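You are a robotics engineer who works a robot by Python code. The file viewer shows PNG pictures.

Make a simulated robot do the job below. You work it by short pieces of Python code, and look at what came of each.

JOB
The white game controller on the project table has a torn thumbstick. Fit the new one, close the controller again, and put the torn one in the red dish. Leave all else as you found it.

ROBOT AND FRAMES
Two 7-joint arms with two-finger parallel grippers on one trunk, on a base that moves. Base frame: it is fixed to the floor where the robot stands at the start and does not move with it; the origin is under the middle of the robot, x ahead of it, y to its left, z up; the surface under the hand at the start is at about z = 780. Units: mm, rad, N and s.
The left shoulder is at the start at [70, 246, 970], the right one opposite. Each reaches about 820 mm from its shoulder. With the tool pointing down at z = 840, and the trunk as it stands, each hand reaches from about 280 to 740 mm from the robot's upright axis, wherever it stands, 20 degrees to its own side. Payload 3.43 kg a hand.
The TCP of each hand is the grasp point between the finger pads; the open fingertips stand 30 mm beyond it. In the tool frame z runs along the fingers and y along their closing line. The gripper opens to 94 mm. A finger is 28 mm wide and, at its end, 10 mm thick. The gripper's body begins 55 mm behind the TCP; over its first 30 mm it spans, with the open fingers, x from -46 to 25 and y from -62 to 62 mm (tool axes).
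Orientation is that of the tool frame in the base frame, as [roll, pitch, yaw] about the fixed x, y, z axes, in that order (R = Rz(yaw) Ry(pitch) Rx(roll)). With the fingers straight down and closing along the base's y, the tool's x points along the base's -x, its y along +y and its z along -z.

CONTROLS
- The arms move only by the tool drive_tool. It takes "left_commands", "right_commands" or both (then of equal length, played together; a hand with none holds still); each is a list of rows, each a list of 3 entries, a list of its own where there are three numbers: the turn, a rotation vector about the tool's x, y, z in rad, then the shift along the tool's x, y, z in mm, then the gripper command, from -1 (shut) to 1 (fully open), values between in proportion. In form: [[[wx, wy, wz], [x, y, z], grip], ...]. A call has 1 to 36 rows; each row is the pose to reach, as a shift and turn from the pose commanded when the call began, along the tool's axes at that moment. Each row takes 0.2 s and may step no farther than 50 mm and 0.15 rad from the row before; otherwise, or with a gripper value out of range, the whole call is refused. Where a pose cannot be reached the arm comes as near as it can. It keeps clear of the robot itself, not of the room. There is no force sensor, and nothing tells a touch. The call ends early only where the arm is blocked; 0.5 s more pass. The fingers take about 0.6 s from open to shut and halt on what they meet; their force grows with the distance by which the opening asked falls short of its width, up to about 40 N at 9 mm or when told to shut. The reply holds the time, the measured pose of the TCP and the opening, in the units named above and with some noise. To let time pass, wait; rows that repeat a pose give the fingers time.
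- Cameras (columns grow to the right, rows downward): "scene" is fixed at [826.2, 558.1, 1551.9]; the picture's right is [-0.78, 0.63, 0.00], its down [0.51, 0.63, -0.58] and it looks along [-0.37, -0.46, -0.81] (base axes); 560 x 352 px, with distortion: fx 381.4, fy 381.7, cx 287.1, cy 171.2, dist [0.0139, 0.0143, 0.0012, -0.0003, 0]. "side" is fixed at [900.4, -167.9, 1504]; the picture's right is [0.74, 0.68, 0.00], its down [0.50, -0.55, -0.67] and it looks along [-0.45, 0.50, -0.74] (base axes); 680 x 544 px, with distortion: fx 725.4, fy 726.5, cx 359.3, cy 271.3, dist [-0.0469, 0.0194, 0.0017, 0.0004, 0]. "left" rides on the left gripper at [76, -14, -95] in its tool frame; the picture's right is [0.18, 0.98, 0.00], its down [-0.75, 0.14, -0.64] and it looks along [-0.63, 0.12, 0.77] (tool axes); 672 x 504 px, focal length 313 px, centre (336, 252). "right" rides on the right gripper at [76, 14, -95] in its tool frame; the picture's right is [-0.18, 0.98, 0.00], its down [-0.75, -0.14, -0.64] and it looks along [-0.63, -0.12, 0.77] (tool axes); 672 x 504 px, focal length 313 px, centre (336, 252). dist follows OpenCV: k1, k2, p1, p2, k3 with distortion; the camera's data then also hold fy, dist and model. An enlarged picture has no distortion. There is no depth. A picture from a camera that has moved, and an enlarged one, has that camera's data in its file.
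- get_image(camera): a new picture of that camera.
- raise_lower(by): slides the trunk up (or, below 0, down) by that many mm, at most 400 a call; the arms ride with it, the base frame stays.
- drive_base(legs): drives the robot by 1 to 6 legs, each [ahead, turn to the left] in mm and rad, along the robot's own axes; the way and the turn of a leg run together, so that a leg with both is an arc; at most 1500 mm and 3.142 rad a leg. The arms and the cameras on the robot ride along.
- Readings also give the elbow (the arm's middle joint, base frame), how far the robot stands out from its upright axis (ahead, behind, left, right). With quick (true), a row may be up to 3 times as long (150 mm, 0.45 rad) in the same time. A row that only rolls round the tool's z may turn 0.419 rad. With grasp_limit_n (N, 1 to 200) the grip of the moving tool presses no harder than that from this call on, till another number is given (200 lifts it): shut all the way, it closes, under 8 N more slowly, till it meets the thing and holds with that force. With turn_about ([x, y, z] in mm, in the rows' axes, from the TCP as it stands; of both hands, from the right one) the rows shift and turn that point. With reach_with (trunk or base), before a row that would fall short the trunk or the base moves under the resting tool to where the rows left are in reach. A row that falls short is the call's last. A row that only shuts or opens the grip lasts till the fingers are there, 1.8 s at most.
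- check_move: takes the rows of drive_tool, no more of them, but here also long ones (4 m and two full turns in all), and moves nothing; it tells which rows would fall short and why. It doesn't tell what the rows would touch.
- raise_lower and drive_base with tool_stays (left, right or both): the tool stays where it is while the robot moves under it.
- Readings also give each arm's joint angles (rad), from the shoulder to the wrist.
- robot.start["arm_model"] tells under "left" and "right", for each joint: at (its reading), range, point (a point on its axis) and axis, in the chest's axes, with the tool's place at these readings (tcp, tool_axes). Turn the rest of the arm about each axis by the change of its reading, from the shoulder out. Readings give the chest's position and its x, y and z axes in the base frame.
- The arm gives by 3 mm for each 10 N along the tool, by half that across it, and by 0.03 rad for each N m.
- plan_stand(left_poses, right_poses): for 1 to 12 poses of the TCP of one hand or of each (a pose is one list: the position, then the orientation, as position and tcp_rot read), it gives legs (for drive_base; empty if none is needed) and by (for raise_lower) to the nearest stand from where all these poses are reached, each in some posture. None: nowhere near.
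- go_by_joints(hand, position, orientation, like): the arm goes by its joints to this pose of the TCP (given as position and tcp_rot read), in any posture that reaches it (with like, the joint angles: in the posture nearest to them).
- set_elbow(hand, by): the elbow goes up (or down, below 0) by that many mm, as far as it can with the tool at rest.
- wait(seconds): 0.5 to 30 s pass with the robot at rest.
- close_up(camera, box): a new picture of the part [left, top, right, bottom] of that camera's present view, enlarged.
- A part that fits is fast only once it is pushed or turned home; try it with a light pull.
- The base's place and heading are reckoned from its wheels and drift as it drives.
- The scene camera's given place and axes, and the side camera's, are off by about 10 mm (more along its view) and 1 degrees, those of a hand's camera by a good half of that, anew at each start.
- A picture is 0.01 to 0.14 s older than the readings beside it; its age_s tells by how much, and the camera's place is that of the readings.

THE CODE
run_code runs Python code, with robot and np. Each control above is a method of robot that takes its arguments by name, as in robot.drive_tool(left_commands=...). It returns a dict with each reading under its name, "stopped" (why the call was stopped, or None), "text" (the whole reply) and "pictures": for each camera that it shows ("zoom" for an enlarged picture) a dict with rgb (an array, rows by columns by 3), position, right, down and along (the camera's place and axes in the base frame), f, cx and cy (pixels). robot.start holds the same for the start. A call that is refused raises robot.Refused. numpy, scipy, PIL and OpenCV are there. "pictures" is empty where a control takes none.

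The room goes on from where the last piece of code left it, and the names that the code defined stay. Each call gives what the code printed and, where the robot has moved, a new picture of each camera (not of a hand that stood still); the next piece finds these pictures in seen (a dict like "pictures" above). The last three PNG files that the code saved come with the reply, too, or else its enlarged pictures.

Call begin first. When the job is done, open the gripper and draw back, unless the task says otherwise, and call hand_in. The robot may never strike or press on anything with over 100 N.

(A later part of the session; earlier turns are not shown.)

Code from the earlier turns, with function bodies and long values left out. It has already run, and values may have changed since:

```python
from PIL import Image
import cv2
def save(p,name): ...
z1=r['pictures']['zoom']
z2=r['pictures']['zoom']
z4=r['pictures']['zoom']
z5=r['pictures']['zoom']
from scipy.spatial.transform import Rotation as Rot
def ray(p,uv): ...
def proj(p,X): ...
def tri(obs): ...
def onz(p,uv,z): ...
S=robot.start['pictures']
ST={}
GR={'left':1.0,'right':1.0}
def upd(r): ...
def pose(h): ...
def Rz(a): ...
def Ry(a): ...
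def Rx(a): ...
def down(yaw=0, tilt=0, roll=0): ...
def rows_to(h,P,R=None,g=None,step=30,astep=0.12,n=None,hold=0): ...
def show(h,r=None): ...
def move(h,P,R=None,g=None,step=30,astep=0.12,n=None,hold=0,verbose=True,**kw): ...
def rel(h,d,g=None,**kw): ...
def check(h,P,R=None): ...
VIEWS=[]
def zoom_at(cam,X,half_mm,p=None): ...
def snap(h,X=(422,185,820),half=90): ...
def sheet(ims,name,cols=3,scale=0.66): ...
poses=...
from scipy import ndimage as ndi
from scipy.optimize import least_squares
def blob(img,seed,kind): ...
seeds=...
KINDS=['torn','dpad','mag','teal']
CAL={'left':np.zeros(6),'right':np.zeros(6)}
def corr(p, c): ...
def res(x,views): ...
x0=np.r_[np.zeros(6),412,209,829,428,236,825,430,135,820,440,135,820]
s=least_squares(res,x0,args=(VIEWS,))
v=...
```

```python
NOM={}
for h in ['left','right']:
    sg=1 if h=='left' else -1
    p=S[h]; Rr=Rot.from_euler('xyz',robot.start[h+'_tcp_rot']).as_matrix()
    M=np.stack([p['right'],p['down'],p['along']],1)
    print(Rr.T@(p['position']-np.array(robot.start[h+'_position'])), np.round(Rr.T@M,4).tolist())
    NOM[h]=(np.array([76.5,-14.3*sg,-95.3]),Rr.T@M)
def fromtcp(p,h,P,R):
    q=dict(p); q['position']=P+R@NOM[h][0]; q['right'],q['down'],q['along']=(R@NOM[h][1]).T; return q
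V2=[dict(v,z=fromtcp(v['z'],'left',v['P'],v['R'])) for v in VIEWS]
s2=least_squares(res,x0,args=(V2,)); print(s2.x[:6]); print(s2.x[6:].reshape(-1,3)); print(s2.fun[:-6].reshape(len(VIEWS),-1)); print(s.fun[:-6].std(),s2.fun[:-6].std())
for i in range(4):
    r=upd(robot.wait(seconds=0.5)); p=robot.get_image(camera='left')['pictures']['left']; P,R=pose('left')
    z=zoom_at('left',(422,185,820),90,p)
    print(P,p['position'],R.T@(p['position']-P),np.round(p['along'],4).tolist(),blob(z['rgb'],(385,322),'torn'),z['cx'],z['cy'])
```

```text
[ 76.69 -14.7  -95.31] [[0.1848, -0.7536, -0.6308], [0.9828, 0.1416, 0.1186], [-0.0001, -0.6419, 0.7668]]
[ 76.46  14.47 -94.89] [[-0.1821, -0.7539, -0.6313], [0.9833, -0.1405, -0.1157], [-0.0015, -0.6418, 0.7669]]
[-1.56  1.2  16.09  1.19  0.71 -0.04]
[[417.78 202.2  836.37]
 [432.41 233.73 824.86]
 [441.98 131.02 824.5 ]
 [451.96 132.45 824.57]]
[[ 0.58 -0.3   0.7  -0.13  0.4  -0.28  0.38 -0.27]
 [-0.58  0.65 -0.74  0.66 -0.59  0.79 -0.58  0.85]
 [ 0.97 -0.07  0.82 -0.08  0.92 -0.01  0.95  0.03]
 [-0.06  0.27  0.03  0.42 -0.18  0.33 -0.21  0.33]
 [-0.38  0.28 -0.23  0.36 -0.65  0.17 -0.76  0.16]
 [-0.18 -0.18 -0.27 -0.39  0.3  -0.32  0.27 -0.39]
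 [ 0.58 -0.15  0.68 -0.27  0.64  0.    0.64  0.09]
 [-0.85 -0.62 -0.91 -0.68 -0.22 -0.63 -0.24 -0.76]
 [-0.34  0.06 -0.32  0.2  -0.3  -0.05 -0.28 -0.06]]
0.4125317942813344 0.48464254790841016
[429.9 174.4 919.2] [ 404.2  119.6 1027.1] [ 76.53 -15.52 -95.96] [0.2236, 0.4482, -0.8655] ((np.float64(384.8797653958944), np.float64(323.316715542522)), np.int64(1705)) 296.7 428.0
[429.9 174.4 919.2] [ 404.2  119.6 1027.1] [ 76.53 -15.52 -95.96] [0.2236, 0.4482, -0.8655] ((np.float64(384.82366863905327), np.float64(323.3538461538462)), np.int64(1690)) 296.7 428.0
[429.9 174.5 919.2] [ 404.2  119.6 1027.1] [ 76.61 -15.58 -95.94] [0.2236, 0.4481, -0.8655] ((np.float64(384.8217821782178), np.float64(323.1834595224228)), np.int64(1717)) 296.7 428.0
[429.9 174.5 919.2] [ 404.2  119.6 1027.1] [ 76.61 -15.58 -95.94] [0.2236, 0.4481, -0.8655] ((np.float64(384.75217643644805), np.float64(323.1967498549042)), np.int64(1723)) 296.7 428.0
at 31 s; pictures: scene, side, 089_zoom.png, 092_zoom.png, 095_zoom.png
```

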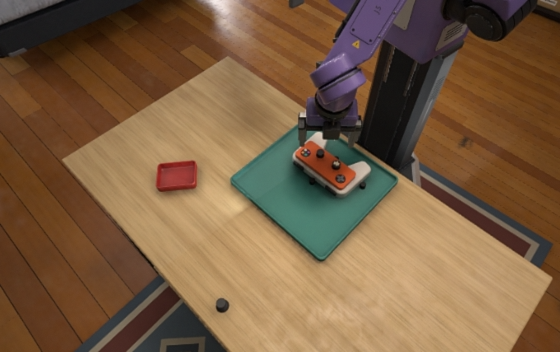

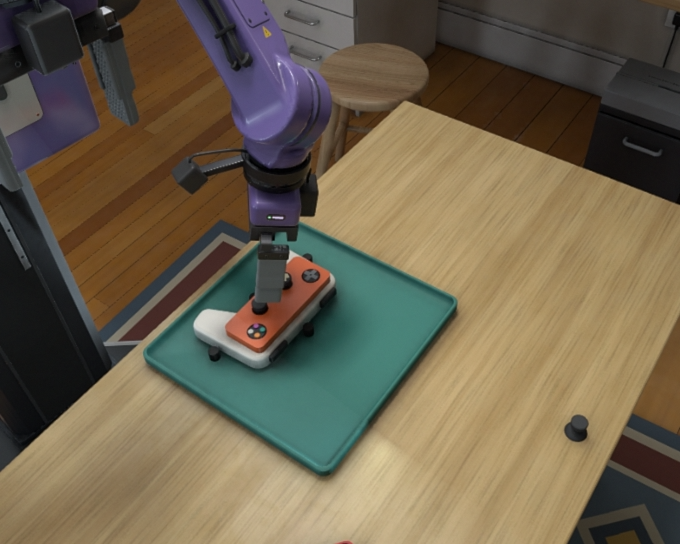

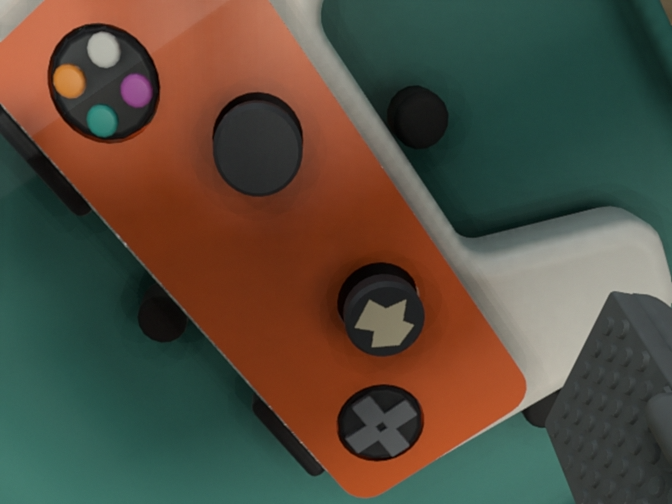

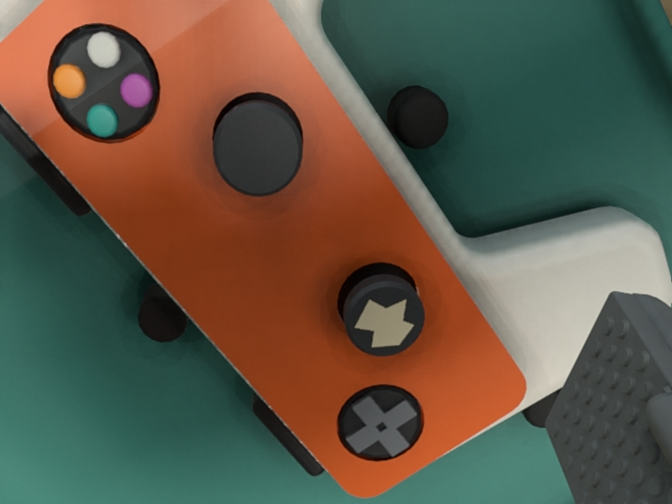

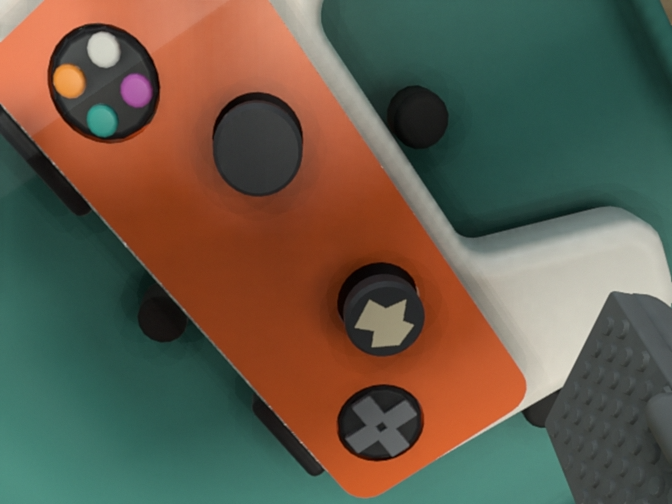

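```python
def avgpose(p,h,P,R):
    q=fromtcp(p,h,P,R); o=dict(p)
    for k in ['position','right','down','along']: o[k]=(np.array(p[k])+q[k])/2
    return o
V3=[dict(v,z=avgpose(v['z'],'left',v['P'],v['R'])) for v in VIEWS]
s3=least_squares(res,x0,args=(V3,)); print(s3.x[:6]); print(s3.x[6:].reshape(-1,3)); print(s3.fun[:-6].std())
CAL['left']=s3.x[:6]
def cam(h,p):
    return corr(avgpose(p,h,*pose(h)),CAL[h])
def toolcam(h,p,c=None):
    return corr(fromtcp(p,h,np.zeros(3),np.eye(3)),CAL[h] if c is None else c)
def grip(h,g,**kw):
    GR[h]=g
    r=upd(robot.drive_tool(**{h+'_commands':[[[0,0,0],[0,0,0],float(g)]]*2},**kw)); show(h); return r
move('left',[520,330,930],down(0,0))
FV=[]
for g in [1,0.3,-0.4]:
    grip('left',g)
    z=robot.close_up(camera='left',box=[168,100,504,352])['pictures']['zoom']
    FV.append((ST['left_grip_width'],z)); save(z,'f%d.png'%len(FV))
```

```text
[-1.55 -0.04 15.33  0.86  0.82 -0.09]
[[417.62 202.44 835.55]
 [432.34 234.19 824.21]
 [442.07 130.73 823.87]
 [452.13 132.18 823.96]]
0.28869029532264917
left [521.  328.7 932. ] rot [-3.141, -0.002, -3.14] w 94.1 j [2.54, 0.15, -0.11, 1.7, 0.18, -0.98, 0.14] stopped None
left [521.1 329.  931.6] rot [3.141, -0.002, -3.139] w 94.1 j [2.54, 0.15, -0.11, 1.7, 0.18, -0.98, 0.14] stopped None
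left [520.  329.6 929.5] rot [-3.141, -0.002, -3.139] w 61.0 j [2.54, 0.15, -0.11, 1.7, 0.18, -0.98, 0.14] stopped None
left [520.1 329.6 929.3] rot [-3.141, -0.002, -3.139] w 28.1 j [2.54, 0.15, -0.11, 1.7, 0.18, -0.98, 0.14] stopped None
at 35 s; pictures: scene, left, side, f1.png, f2.png, f3.png
```

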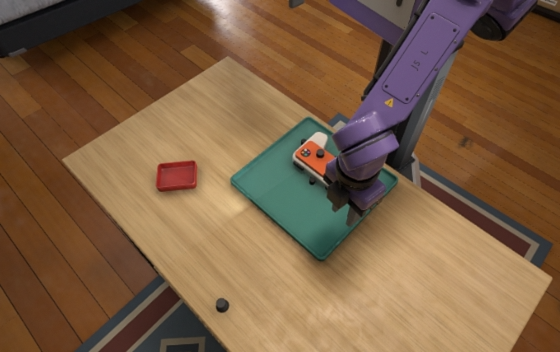

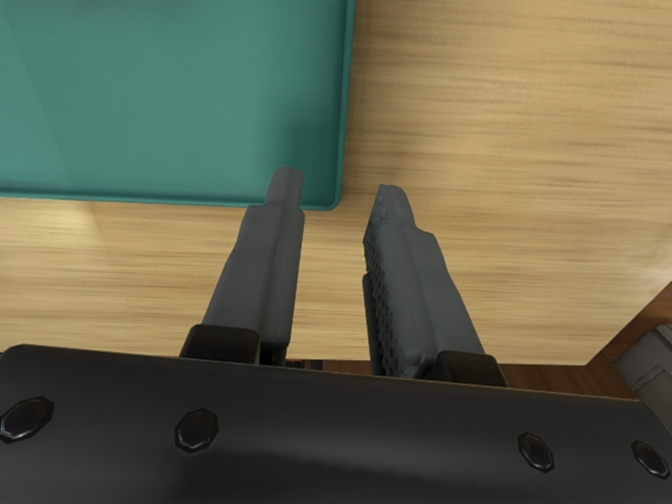

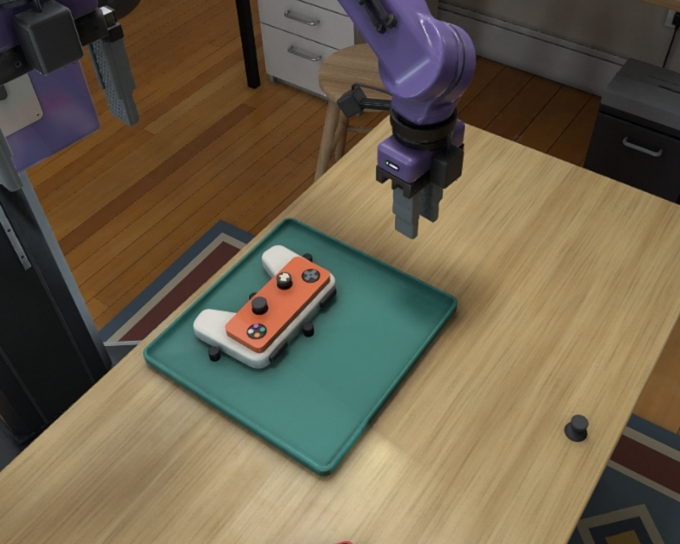

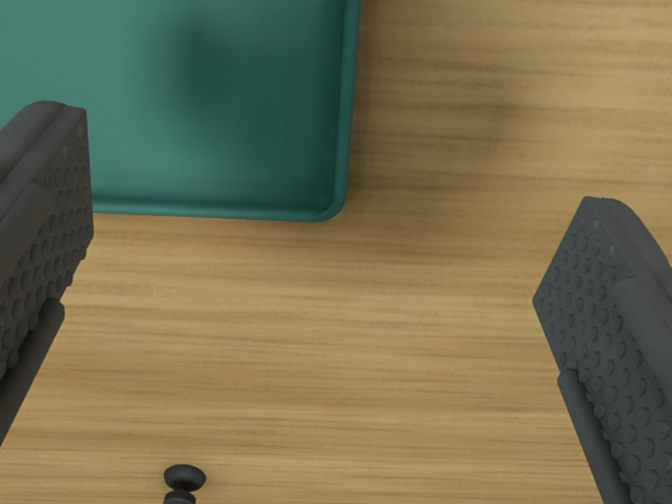

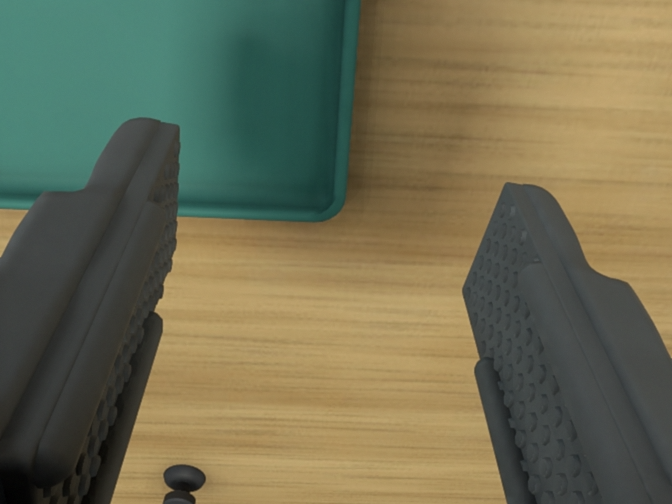

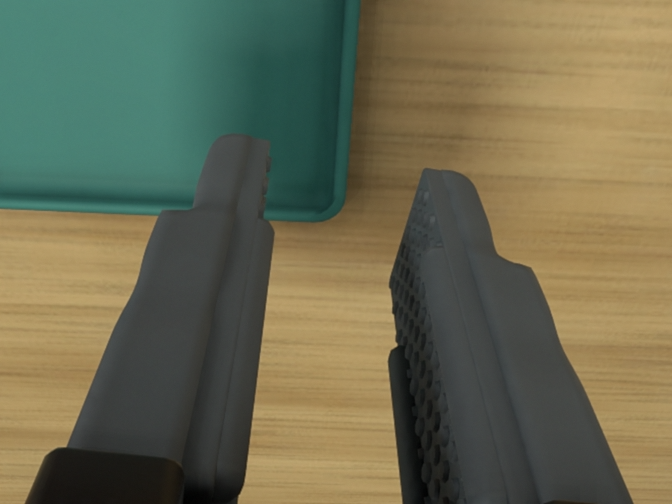

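```python
def finger_pt(h,obs):
    O=[]
    for (w,z),uv,sg in obs:
        q=toolcam(h,z); q['position']=q['position']-np.array([0,sg*w/2,0]); O.append((q,uv))
    return tri(O)
print('near corner',finger_pt('left',[(FV[0],(86,110),-1),(FV[1],(179,126),-1),(FV[2],(270,141),-1),(FV[0],(585,197),1),(FV[1],(505,183),1),(FV[2],(424,169),1)]))
print('far corner',finger_pt('left',[(FV[0],(94,236),-1),(FV[0],(533,302),1),(FV[1],(462,291),1),(FV[2],(389,281),1)]))
```

```text
near corner (array([16.65, -0.62, 23.21]), array([0.42, 0.27, 0.44, 0.24, 0.13, 0.45]))
far corner (array([-10.2 ,  -0.13,  23.65]), array([0.22, 0.19, 0.17, 0.16]))
at 35 s; pictures: none, as the robot has not moved
```

```python
def corr(p,c):
    M=np.stack([p['right'],p['down'],p['along']],1).astype(float)
    U,_,Vt=np.linalg.svd(M); M=U@Vt
    M2=M@Rot.from_rotvec(np.radians(c[3:6])).as_matrix()
    q=dict(p); q['position']=np.array(p['position'])+M@c[:3]; q['right'],q['down'],q['along']=M2.T
    q['cx']=p['cx']-0.5; q['cy']=p['cy']-0.5
    if len(c)>6:
        q['f']=p['f']*(1+c[6]/100)
        if 'fy' in p: q['fy']=p['fy']*(1+c[6]/100)
    return q
FO={'left':[(FV[0],(86,110),-1,1),(FV[1],(179,126),-1,1),(FV[2],(270,141),-1,1),(FV[0],(585,197),1,1),(FV[1],(505,183),1,1),(FV[2],(424,169),1,1),(FV[0],(94,236),-1,-1),(FV[0],(533,302),1,-1),(FV[1],(462,291),1,-1),(FV[2],(389,281),1,-1)]}
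def res2(x,views,h,wf,wz,wx):
    c=x[:7]; hw,x0_,zt,dy=x[7:11]; X=x[11:].reshape(-1,3); out=[]
    for v in views:
        q=corr(v['z'],c)
        for k,Xk in zip(KINDS,X):
            if k in v['f']:
                d=(Xk-q['position'])@q['along']
                out+=list((proj(q,Xk)-v['f'][k])*d/q['f']*0.5)
    for (w,z),uv,sg,sx in FO[h]:
        q=toolcam(h,z,c); Xk=np.array([x0_+sx*hw,sg*(w/2+dy),zt]); d=(Xk-q['position'])@q['along']
        out+=list((proj(q,Xk)-uv)*d/q['f'])
    return np.r_[out,c[:3]/8*0.3,c[3:6]/0.6*0.3,c[6]*wf,(zt-30)*wz,x0_*wx,dy*0.3]
x1=np.r_[s3.x[:6],0,14,0,30,0,s3.x[6:]]
for wf,wz,wx in [(100,0,0),(0,0,0),(100,0,3),(0,0,3),(100,3,3),(0,3,3)]:
    s4=least_squares(res2,x1,args=(V3,'left',wf,wz,wx)); print((wf,wz,wx),s4.x[:7],s4.x[7:11],s4.x[11:14],'cost',round(s4.cost,2),s4.fun[:72].std()*2,s4.fun[72:92].std())
```

```text
(100, 0, 0) [-0.72 -0.21 15.23  0.79  0.53  0.12 -0.  ] [13.57  2.18 25.29  0.69] [417.72 202.51 835.63] cost 1.19 0.30168426406700893 0.0840727587886237
(0, 0, 0) [-0.8  -0.43 16.14  0.73  0.56  0.12 -0.48] [13.56  2.06 25.56  0.68] [417.72 202.5  835.6 ] cost 1.18 0.2971061890630166 0.08799783493709228
(100, 0, 3) [-1.4   0.24 17.8   1.03  0.68  0.15 -0.  ] [13.66  0.04 28.19  1.  ] [417.82 202.25 836.2 ] cost 1.56 0.3227127575072705 0.12471659172758531
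(0, 0, 3) [-1.53 -0.62 20.45  0.78  0.73  0.16 -1.68] [13.62  0.03 28.53  0.9 ] [417.81 202.27 835.97] cost 1.47 0.30370724522714954 0.1244894961492437
(100, 3, 3) [-1.38 -1.16 18.79  0.86  0.67  0.13 -0.  ] [13.71  0.01 29.98  1.09] [417.76 202.28 834.59] cost 1.77 0.3490366413763083 0.14072260872365677
(0, 3, 3) [-1.56 -1.93 22.01  0.58  0.74  0.14 -2.19] [13.64  0.   29.98  0.93] [417.76 202.31 834.68] cost 1.6 0.31499666713406416 0.1380179276630638
at 35 s; pictures: none, as the robot has not moved
```

```python
s4=least_squares(res2,x1,args=(V3,'left',100,1,3)); CAL['left']=s4.x[:7]; FX=s4.x[11:].reshape(-1,3); print(s4.x[:11],FX)
def orange(img):
    im=cv2.GaussianBlur(np.asarray(img).astype(np.float32),(0,0),0.8)
    r,g,b=im[...,0],im[...,1],im[...,2]
    return (r>1.45*g)&(r>1.6*b)&(r>70)
def outer(mask):
    cs,_=cv2.findContours(mask.astype(np.uint8),cv2.RETR_EXTERNAL,cv2.CHAIN_APPROX_NONE)
    c=max(cs,key=cv2.contourArea)[:,0,:].astype(float); H,W=mask.shape
    return c[(c[:,0]>2)&(c[:,0]<W-3)&(c[:,1]>2)&(c[:,1]<H-3)]
def rrect(a,b,r,n=8):
    pts=[]
    for k,(sx,sy) in enumerate([(1,1),(-1,1),(-1,-1),(1,-1)]):
        for t in np.linspace(0,np.pi/2,n): pts.append([sx*(a-r)+r*np.cos(t+k*np.pi/2),sy*(b-r)+r*np.sin(t+k*np.pi/2)])
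    return np.array(pts)
def plate_pts(m):
    cx,cy,yaw,a,b,r,zt,zb=m[:8]
    o=rrect(a,b,r)@Rz(yaw)[:2,:2].T+[cx,cy]
    return np.vstack([np.c_[o,np.full(len(o),zt)],np.c_[o,np.full(len(o),zb)]])
from scipy.spatial import ConvexHull
def hull_d(uv,pts):
    E=ConvexHull(uv).equations
    return (pts@E[:,:2].T+E[:,2]).max(1)
PC=[(corr(v['z'],CAL['left']),outer(orange(v['z']['rgb']))[::6]) for v in V3]
def rp(m):
    P=plate_pts(m); return np.concatenate([(hull_d(proj(q,P),c)+0.5)*((P.mean(0)-q['position'])@q['along'])/q['f'] for q,c in PC])
sp=least_squares(rp,[430,180,8,28,68,8,823,813],loss='cauchy',f_scale=0.4); PL=sp.x; print(PL,np.median(abs(sp.fun)))
def draw(q,curves,col=(255,255,0),img=None):
    im=np.ascontiguousarray(np.asarray(q['rgb'] if img is None else img).astype(np.uint8)).copy()
    for C in curves:
        uv=proj(q,C); cv2.polylines(im,[np.round(uv*8).astype(np.int32)],True,col,1,cv2.LINE_AA,3)
    return im
P=plate_pts(PL)
sheet([draw(q,[P[:32],P[32:]]) for q,c in PC],'a.png')
Q=[q for q,c in PC]
```

```text
[-1.39 -1.02 18.69  0.88  0.67  0.13 -0.   13.7   0.01 29.8   1.08] [[417.77 202.28 834.75]
 [432.42 233.49 823.57]
 [441.54 131.43 823.09]
 [451.47 132.81 823.16]]
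[430.68 179.1    7.89  29.08  72.33   8.36 822.54 812.53] 0.2686803457243089
at 35 s; pictures: a.png
```

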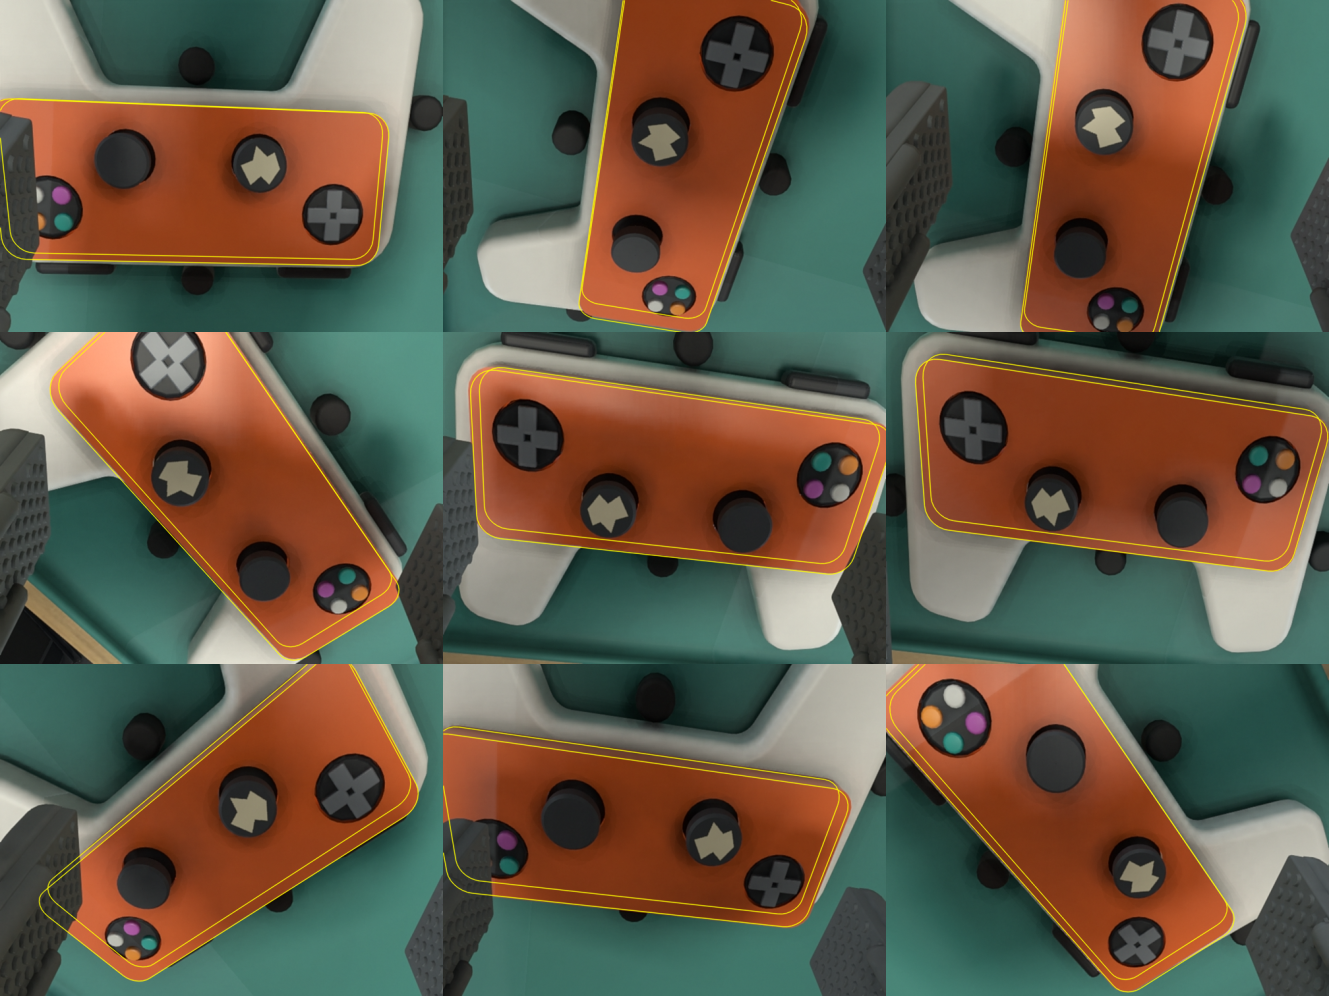

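```python
def sh(i,uv): return Q[i],((uv[0]-443*(i%3))*672/443,(uv[1]-332*(i//3))*504/332)
print('near peg top',tri([(Q[0],(298,97)),(Q[1],(192,208)),(Q[8],(418,118)),sh(6,(143,738))]))
print('far peg top',tri([(Q[0],(300,427)),(Q[1],(504,275)),(Q[8],(162,320)),sh(3,(332,416))]))
print('good top',tri([(Q[0],(186,243)),(Q[1],(292,383)),(Q[8],(258,149)),sh(4,(744,526))]))
print('torn top',tri([(Q[0],(394,251)),(Q[1],(329,212)),(Q[8],(384,321)),sh(4,(609,513))]))
zs=robot.close_up(camera='side',box=[205,250,345,362])['pictures']['zoom']
save(zs,'a.png')
print({k:blob(z1['rgb'],uv,k) for k,uv in zip(KINDS,[(410,171),(507,163),(308,349),(332,362)])})
print({k:blob(z2['rgb'],uv,k) for k,uv in zip(KINDS,[(304,168),(320,228),(196,126),(186,135)])})
```

```text
near peg top (array([387.55, 172.77, 794.55]), array([0.69, 0.04, 0.57, 0.1 ]))
far peg top (array([474.52, 185.28, 797.32]), array([0.12, 0.09, 0.16, 0.19]))
good top (array([424.22, 153.62, 831.81]), array([0.27, 0.13, 0.21, 0.31]))
torn top (array([417.58, 201.82, 833.29]), array([0.42, 0.53, 0.6 , 0.52]))
{'torn': ((np.float64(410.03628447024676), np.float64(170.10595065312046)), np.int64(689)), 'dpad': ((np.float64(506.61290322580646), np.float64(162.51612903225805)), np.int64(31)), 'mag': ((np.float64(307.70318021201416), np.float64(347.9575971731449)), np.int64(283)), 'teal': ((np.float64(330.99310344827586), np.float64(361.28620689655173)), np.int64(290))}
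{'torn': ((np.float64(304.6439393939394), np.float64(168.13257575757575)), np.int64(264)), 'dpad': ((np.float64(320.3636363636364), np.float64(226.0909090909091)), np.int64(11)), 'mag': ((np.float64(196.15), np.float64(125.0375)), np.int64(80)), 'teal': ((np.float64(185.06410256410257), np.float64(134.30769230769232)), np.int64(78))}
at 35 s; pictures: a.png
```

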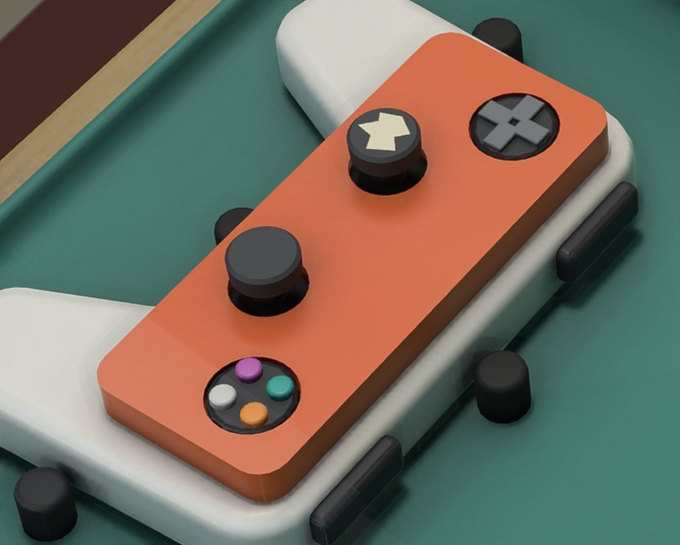

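```python
CAL['side']=np.zeros(6);CAL['scene']=np.zeros(6)
FOB={'side':[(z1,(410.0,170.1),FX[0]),(z1,(506.6,162.5),FX[1]),(z1,(307.7,348),FX[2]),(z1,(331,361.3),FX[3])],
 'scene':[(z2,(304.6,168.1),FX[0]),(z2,(320.4,227),FX[1]),(z2,(196.2,125),FX[2]),(z2,(185.1,134.3),FX[3])]}
FCT={'side':(z1,outer(orange(z1['rgb']))[::10]),'scene':(z2,outer(orange(z2['rgb']))[::6])}
def rf(c,n):
    out=[]
    for z,uv,X in FOB[n]:
        q=corr(z,c); out+=list((proj(q,X)-uv)*((X-q['position'])@q['along'])/q['f'])
    q=corr(FCT[n][0],c); P=plate_pts(PL)
    out+=list((hull_d(proj(q,P),FCT[n][1])+0.5)*((P.mean(0)-q['position'])@q['along'])/q['f']*0.5)
    return np.r_[out,c[:3]/[10,10,20]*0.4,c[3:]*0.4]
for n in ['side','scene']:
    s5=least_squares(rf,CAL[n],args=(n,),loss='cauchy',f_scale=0.6); CAL[n]=s5.x; print(n,s5.x,s5.fun[:8],np.median(abs(s5.fun)))
print('new',tri([(corr(z4,CAL['side']),(336,250)),(corr(z5,CAL['scene']),(250,160))]))
grip('left',1)
check('left',[680,295,900],down(0,15))
move('left',[680,295,900],down(0,15))
zn1=cam('left',zoom_at('left',(797,290,795),40)); save(zn1,'a.png')
```

```text
side [-0.05  0.92 -1.97  0.07 -0.77  0.81] [ 0.04  0.43  0.15  0.31 -0.21  1.07 -0.14  1.07] 0.11120333155133402
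scene [ 1.35 -4.69 24.2  -0.64 -1.14 -0.48] [ 0.01  0.37 -0.17  0.09 -0.6   0.35 -0.67  0.38] 0.09151234203184053
new (array([790.58, 292.64, 795.69]), array([1.28, 1.28]))
left [519.8 329.2 930. ] rot [-3.141, -0.002, -3.139] w 93.9 j [2.54, 0.15, -0.11, 1.7, 0.18, -0.98, 0.14] stopped None
left [680 295 900] every row is in reach
left [681.1 294.2 900.8] rot [-3.14, 0.259, 3.138] w 93.9 j [2.13, 0.1, -0.0, 1.09, 0.2, -0.9, 0.16] stopped None
at 38 s; pictures: scene, left, side, a.png
```

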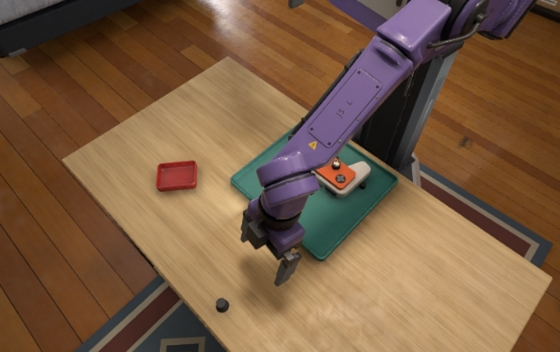

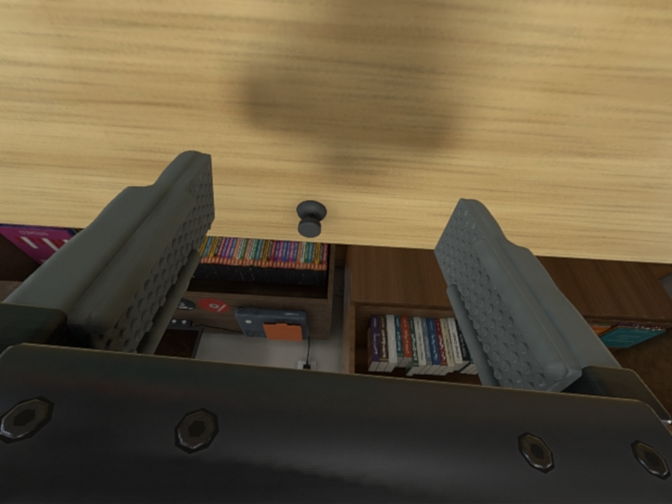

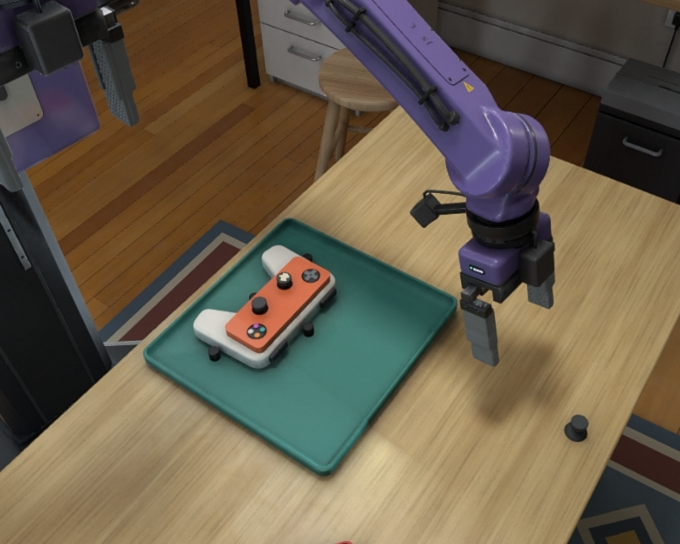

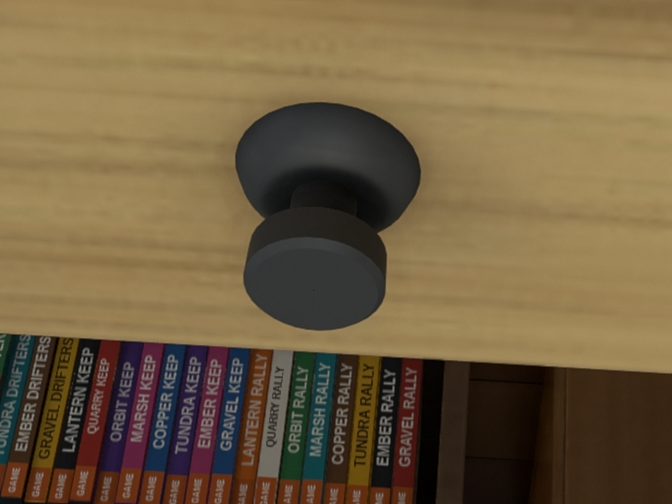

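```python
print('new',tri([(corr(z4,CAL['side']),(336,250)),(corr(z5,CAL['scene']),(250,160)),(zn1,(314,290))]))
r=upd(robot.drive_base(legs=[[135,0]],tool_stays='left')); print(r['text'])
t=check('left',[780,293,870],down(0,0))
if 'every' in t:
    move('left',[780,293,870],down(0,0))
    zn2=cam('left',zoom_at('left',(792,293,795),40)); save(zn2,'a.png')
```

```text
new (array([791.38, 291.2 , 799.22]), array([1.15, 3.05, 2.33]))
time: 41.9
left_position: [680.7, 295.2, 908.2]
left_tcp_rot: [-3.14, 0.261, 3.138]
left_grip_width: 93.9
left_joint angles: [2.318, 0.105, -0.031, 1.421, 0.157, -0.735, 0.106]
left_elbow: [351.6, 276.4, 1269.9]
right_position: [475.8, 4.4, 1193.4]
right_tcp_rot: [-3.141, 0.001, 3.138]
right_grip_width: 94.0
right_joint angles: [2.423, 0.229, 1.337, 1.403, 1.662, 2.11, -2.733]
right_elbow: [317.7, -280.2, 1309.4]
trunk travel left (down, up): [-680.0, 160.0]
robot x, y, heading: [52.8, 0.3, 0.004]
stands out: [658.0, 272.0, 358.0, 354.0]
chest position: [52.0, -0.8, 1103.5]
chest axes: [[1.0, -0.0003, 0.0001], [0.0003, 1.0, -0.0001], [-0.0001, 0.0001, 1.0]]
stopped in leg 1: the robot was blocked (the scanner: something stands in the base's way); the commanded pose is now the measured one
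left [780 293 870] left hand would fall short: row 3 (row 3: the arm is stretched; short by 25.0 mm and 0.052 rad; no clear posture reaches the last pose from here; it does with the base 100.0 mm ahead and 0.0 to the left; it does with the tool turned by [0.0, -0.524, 0.0] rad about the base axes; with reach_with the robot looks for a place from which the rows are in reach)
at 42 s; pictures: scene, right, left, side
```

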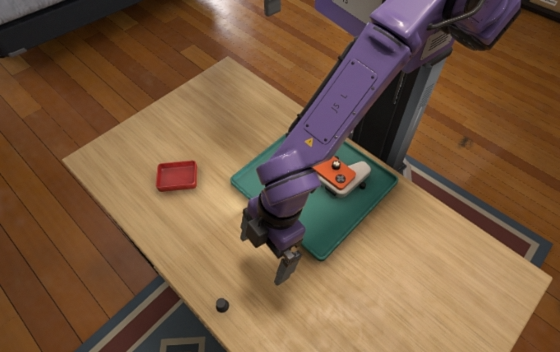

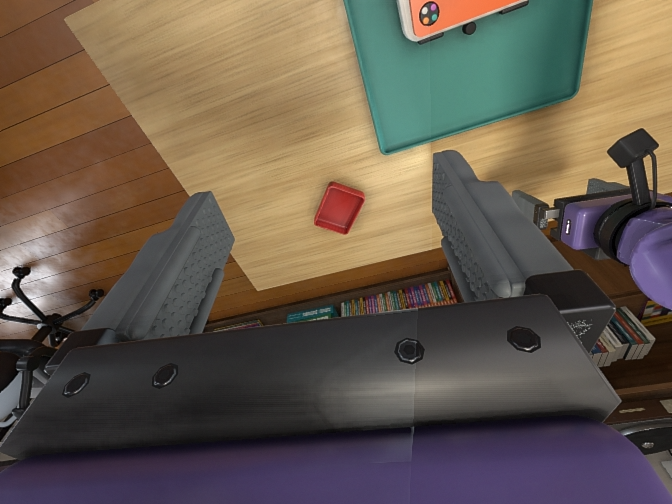

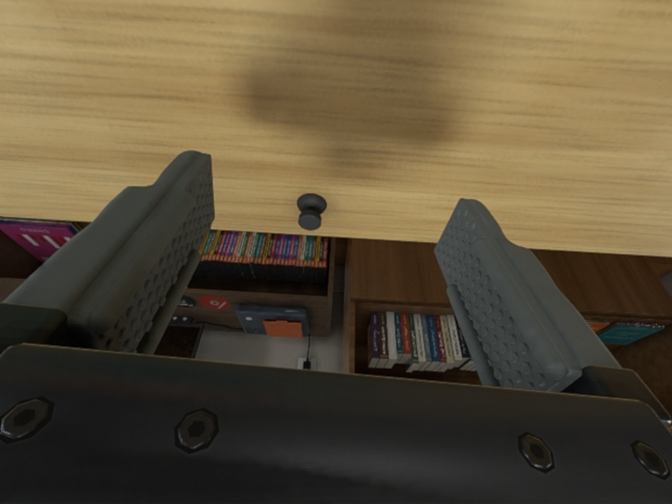

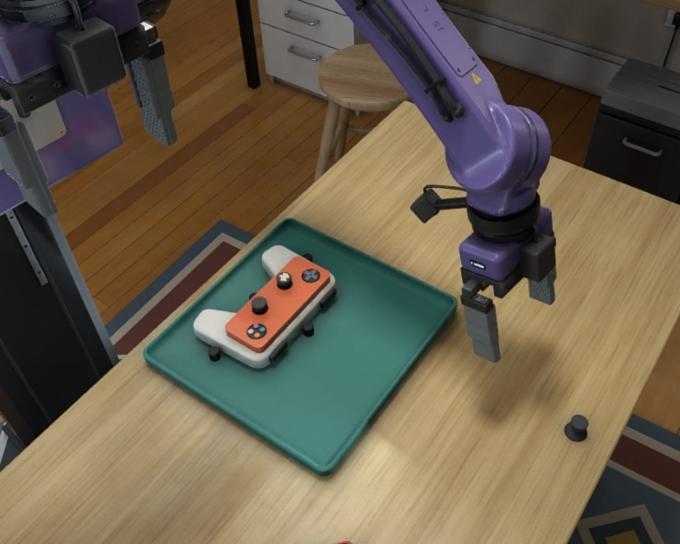

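```python
for t in [15,20,25,30]:
    R=down(0,t); tip=np.array([793,292,797.]); P=tip-R[:,2]*26
    check('left',P,R)
```

```text
left [786. 292. 822.] every row is in reach
left [784. 292. 821.] every row is in reach
left [782. 292. 821.] every row is in reach
left [780. 292. 820.] every row is in reach
at 42 s; pictures: scene, side
```

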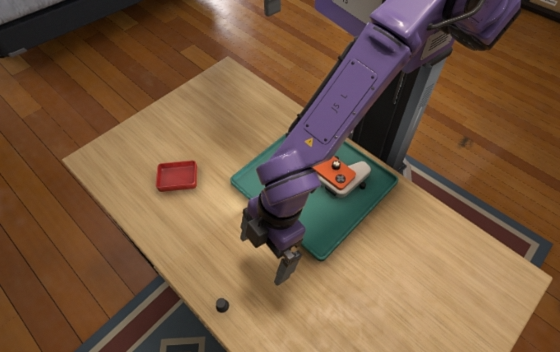

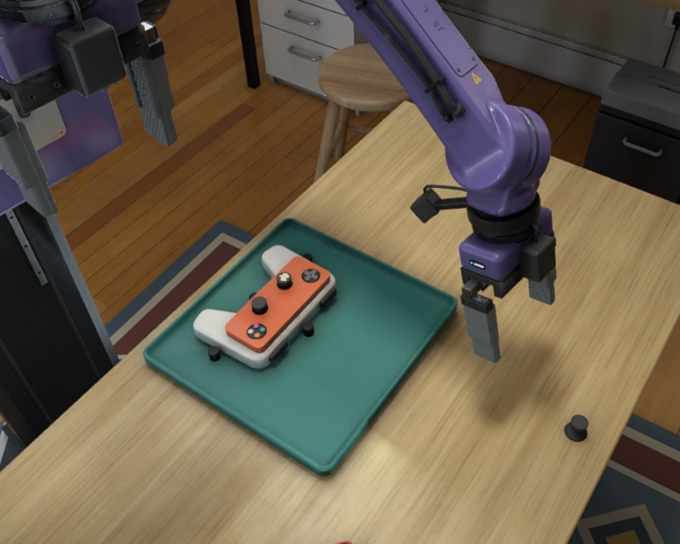

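```python
NS=[]
for P,R in [([765,293,865],down(0,20)),([755,275,855],down(35,25)),([755,315,855],down(-35,25))]:
    if 'every' in check('left',P,R):
        move('left',P,R,hold=1)
        NS.append(cam('left',zoom_at('left',(792,292,790),28))); save(NS[-1],'n%d.png'%len(NS))
```

```text
left [765 293 865] every row is in reach
left [766.7 292.9 864.4] rot [3.14, 0.348, 3.136] w 93.9 j [1.97, 0.1, 0.01, 0.94, 0.18, -0.8, 0.13] stopped None
left [755 275 855] every row is in reach
left [753.9 275.5 856.1] rot [-3.136, 0.438, -2.521] w 93.9 j [1.97, -0.21, -0.29, 1.04, 0.28, -0.71, 0.87] stopped None
left [755 315 855] every row is in reach
left [755.7 314.2 856.7] rot [3.138, 0.43, 2.528] w 93.9 j [1.92, 0.41, 0.36, 0.94, 0.02, -0.84, -0.59] stopped None
at 49 s; pictures: scene, left, side, n1.png, n2.png, n3.png
```

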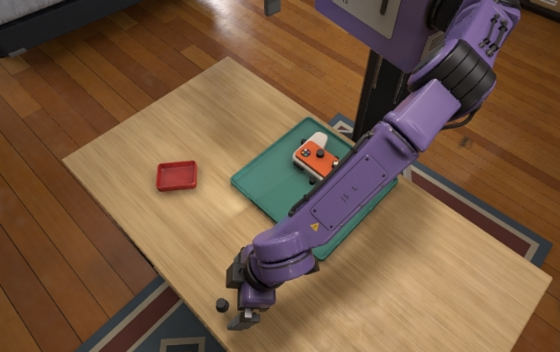

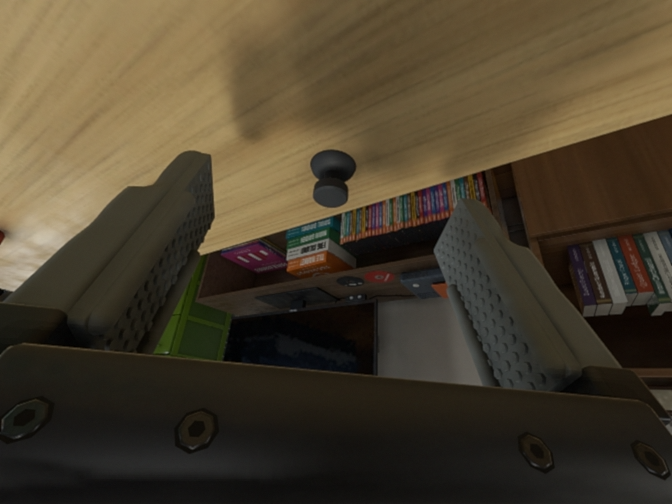

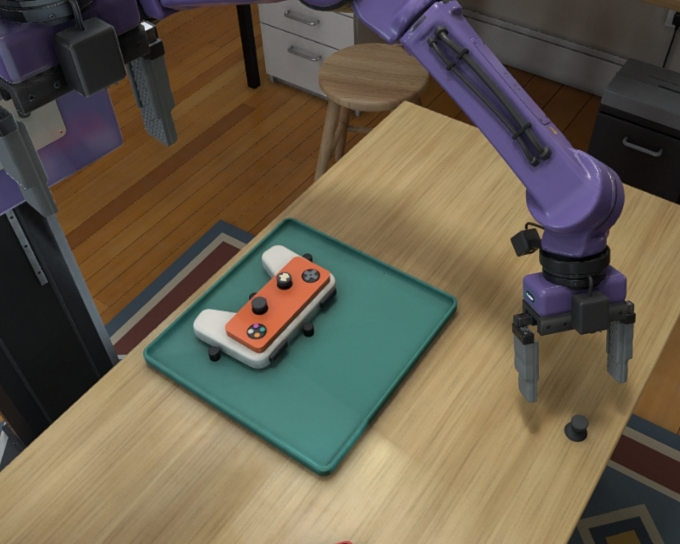

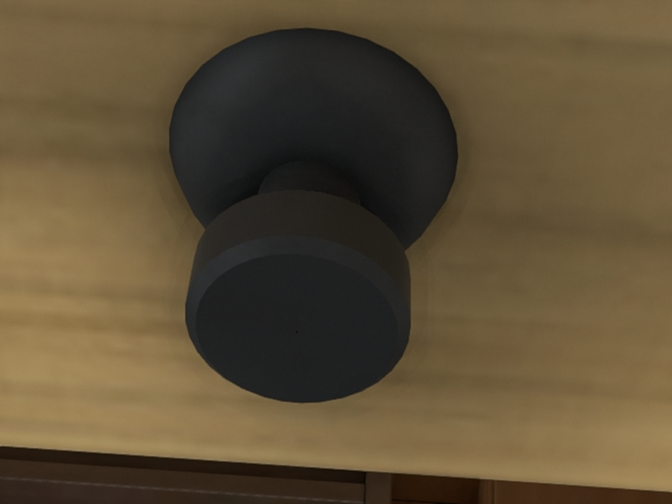

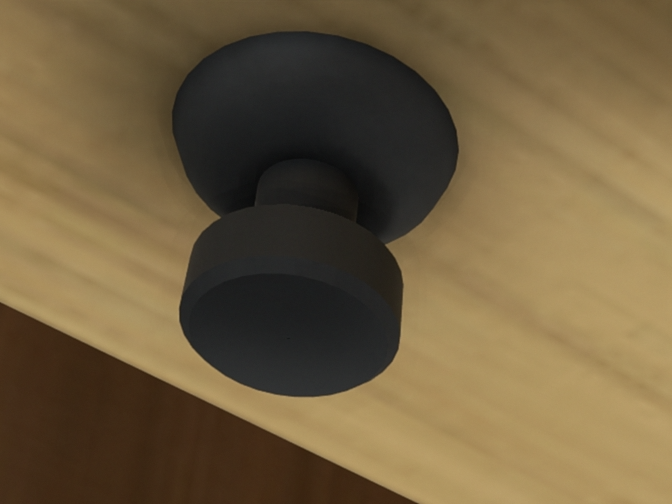

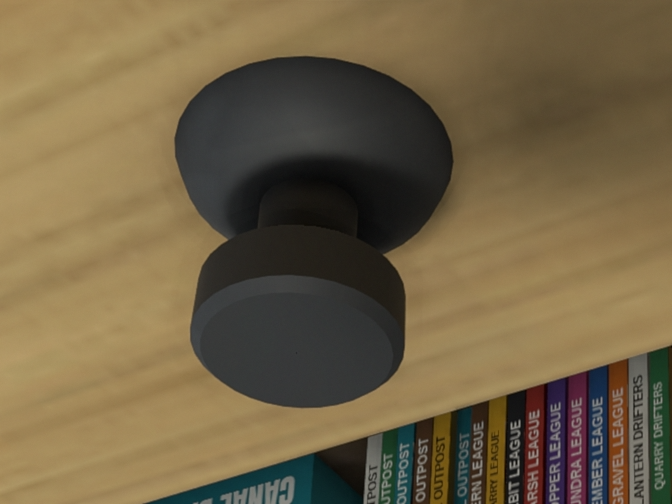

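```python
def circ(r,z,n=48):
    t=np.linspace(0,2*np.pi,n,endpoint=False); return np.c_[r*np.cos(t),r*np.sin(t),np.full(n,z)]
def stick_parts(g):
    # origin: centre of the skirt's bottom
    H,rc,hc,rs,h1,r2,h2=g
    cap=[circ(rc-1,H),circ(rc,H-1),circ(rc,H-hc)]
    sk=[circ(rs,0),circ(rs-0.8,h1),circ(r2,h2),circ(4.5,h2+3)]
    return cap,sk
def stick_d(q,g,pos,R,pts):
    cap,sk=stick_parts(g)
    d=[hull_d(proj(q,np.vstack(p)@R.T+pos),pts) for p in (cap,sk,[circ(4.5,5),circ(4.5,g[0]-3)])]
    return np.min(d,0)*((pos-q['position'])@q['along'])/q['f']
def darkwood(img):
    im=cv2.GaussianBlur(np.asarray(img).astype(np.float32),(0,0),0.8)
    return (im[...,0]-im[...,2]<16)&(im[...,0]<80)
def comp(mask,seed):
    lab,n=ndi.label(ndi.binary_opening(mask,iterations=2)); return lab==lab[int(seed[1]),int(seed[0])]
NC=[(q,outer(comp(darkwood(q['rgb']),(300,330)))[::6]) for q in NS]
def rs_(x): return np.r_[np.concatenate([stick_d(q,x[3:],x[:3],np.eye(3),c) for q,c in NC]),(x[7:]-[2,10,5])*0.3]
ss=least_squares(rs_,[792,292,778,24,10,7,14,2,10,5],loss='cauchy',f_scale=0.3); print(ss.x,np.median(abs(ss.fun)))
G=ss.x[3:]; NEW=ss.x[:3]
print('top dot',tri([(NS[0],(297,332)),(NS[1],(290,338)),(NS[2],(297,353))]))
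def stick_curves(pos,R=np.eye(3)):
    cap,sk=stick_parts(G); return [c@R.T+pos for c in cap+sk[:1]]
sheet([draw(q,stick_curves(NEW)) for q in NS],'a.png')
```

```text
[791.98 289.9  779.5   22.32   9.29   6.29  12.95   2.29   9.88   4.89] 0.09192139750845126
top dot (array([791.9 , 290.02, 801.9 ]), array([0.23, 0.17, 0.07]))
at 49 s; pictures: a.png
```

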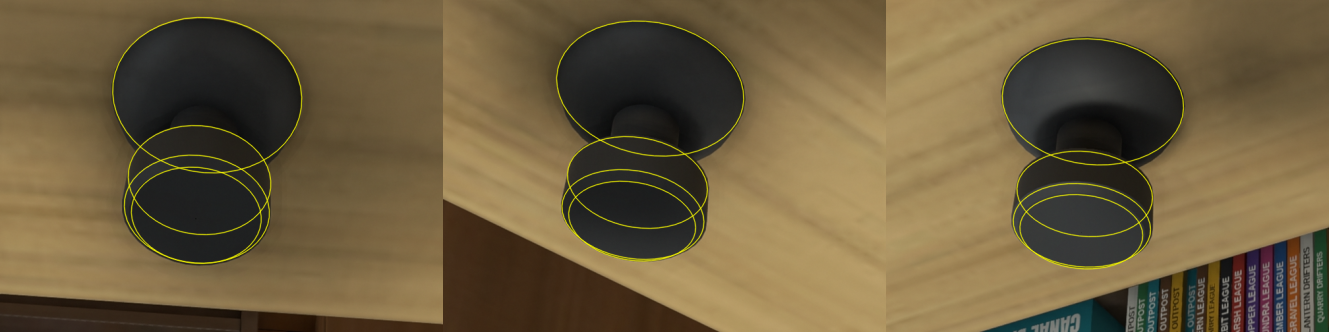

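```python
def gw(w): return w/47-1
R=down(0,20)
tip=np.array([NEW[0],NEW[1],792.5])
Pg=tip-R[:,2]*30+np.array([2,0,0])
move('left',Pg-R[:,2]*45,R,g=gw(45))
move('left',Pg-R[:,2]*15,R,step=15)
move('left',Pg,R,step=6)
print(Pg)
q=cam('left',zoom_at('left',NEW+[0,0,12],40)); Image.fromarray(draw(q,stick_curves(NEW))).save('a.png')
save(robot.close_up(camera='side',box=[520,370,634,461])['pictures']['zoom'],'b.png')
```

```text
left [769.  288.7 861.3] rot [-3.133, 0.354, -3.14] w 45.5 j [1.96, 0.12, 0.07, 0.92, 0.1, -0.79, 0.17] stopped None
left [778.  289.8 834.9] rot [-3.139, 0.347, -3.14] w 45.5 j [1.84, 0.12, 0.08, 0.79, 0.12, -0.83, 0.17] stopped None
left [783.7 289.6 820. ] rot [3.132, 0.344, 3.137] w 45.5 j [1.77, 0.1, 0.08, 0.69, 0.12, -0.86, 0.18] stopped None
[783.72 289.9  820.69]
at 52 s; pictures: scene, left, side, a.png, b.png
```

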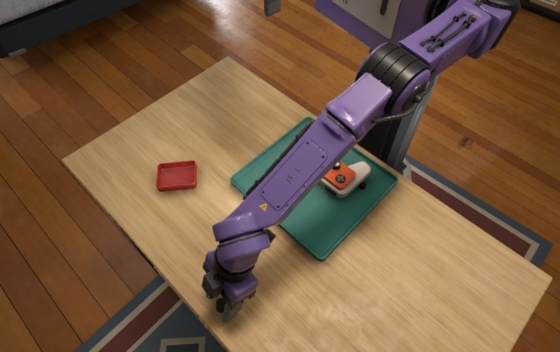

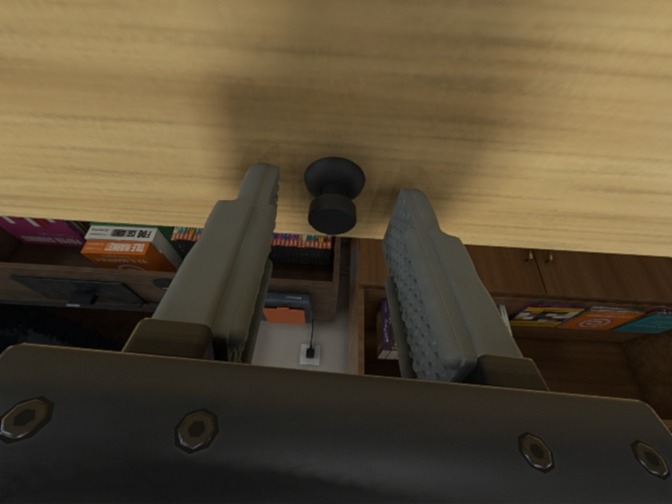

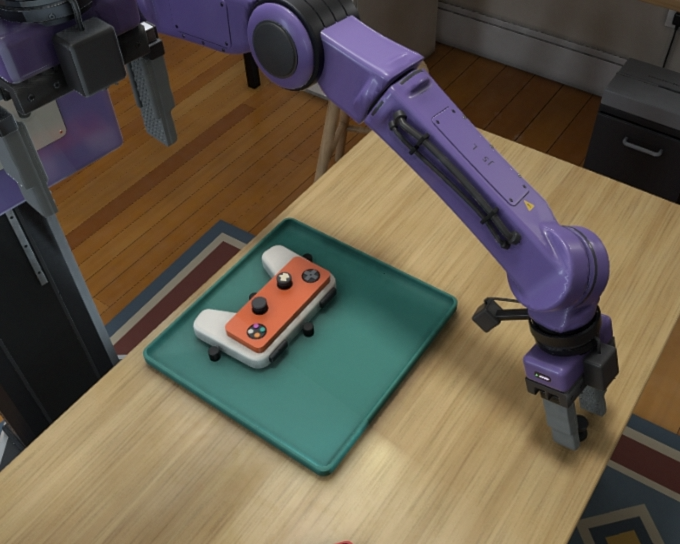

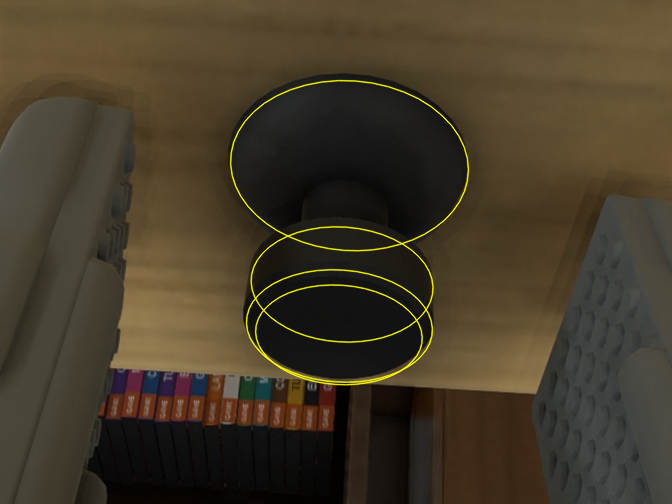

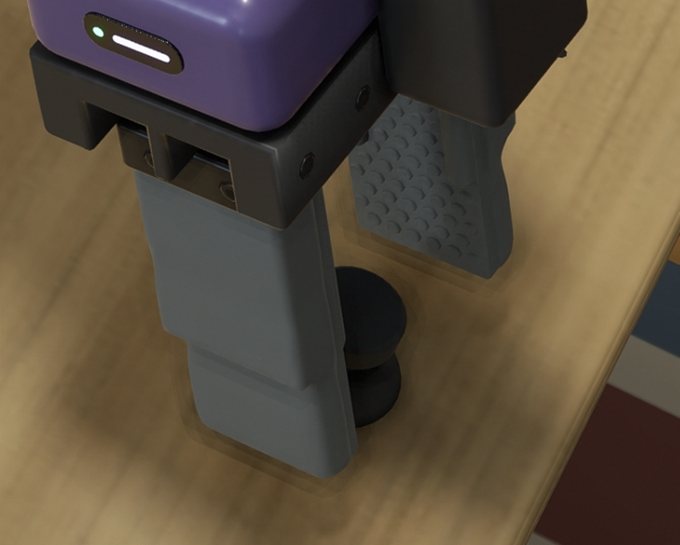

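```python
grip('left',gw(26))
grip('left',-1,grasp_limit_n=20)
Pg_act,Rg_act=pose('left')
q=cam('left',zoom_at('left',NEW+[0,0,12],40)); Image.fromarray(draw(q,stick_curves(NEW))).save('a.png')
# stick in the tool frame
SP=Rg_act.T@(NEW-Pg_act); SR=Rg_act.T
rel('left',[-10,0,30],step=10)
P,R=pose('left')
q=cam('left',zoom_at('left',P+R@SP+[0,0,12],40)); Image.fromarray(draw(q,stick_curves(P+R@SP,R@SR))).save('b.png')
```

```text
left [783.8 289.7 819.8] rot [3.136, 0.349, 3.137] w 26.6 j [1.77, 0.11, 0.08, 0.7, 0.12, -0.84, 0.18] stopped None
left [783.5 291.5 819. ] rot [3.136, 0.349, 3.137] w 17.8 j [1.77, 0.11, 0.08, 0.7, 0.12, -0.84, 0.17] stopped None
left [773.2 290.4 849.3] rot [3.136, 0.349, 3.137] w 17.8 j [1.91, 0.12, 0.06, 0.86, 0.1, -0.81, 0.17] stopped None
at 55 s; pictures: scene, left, side, a.png, b.png
```

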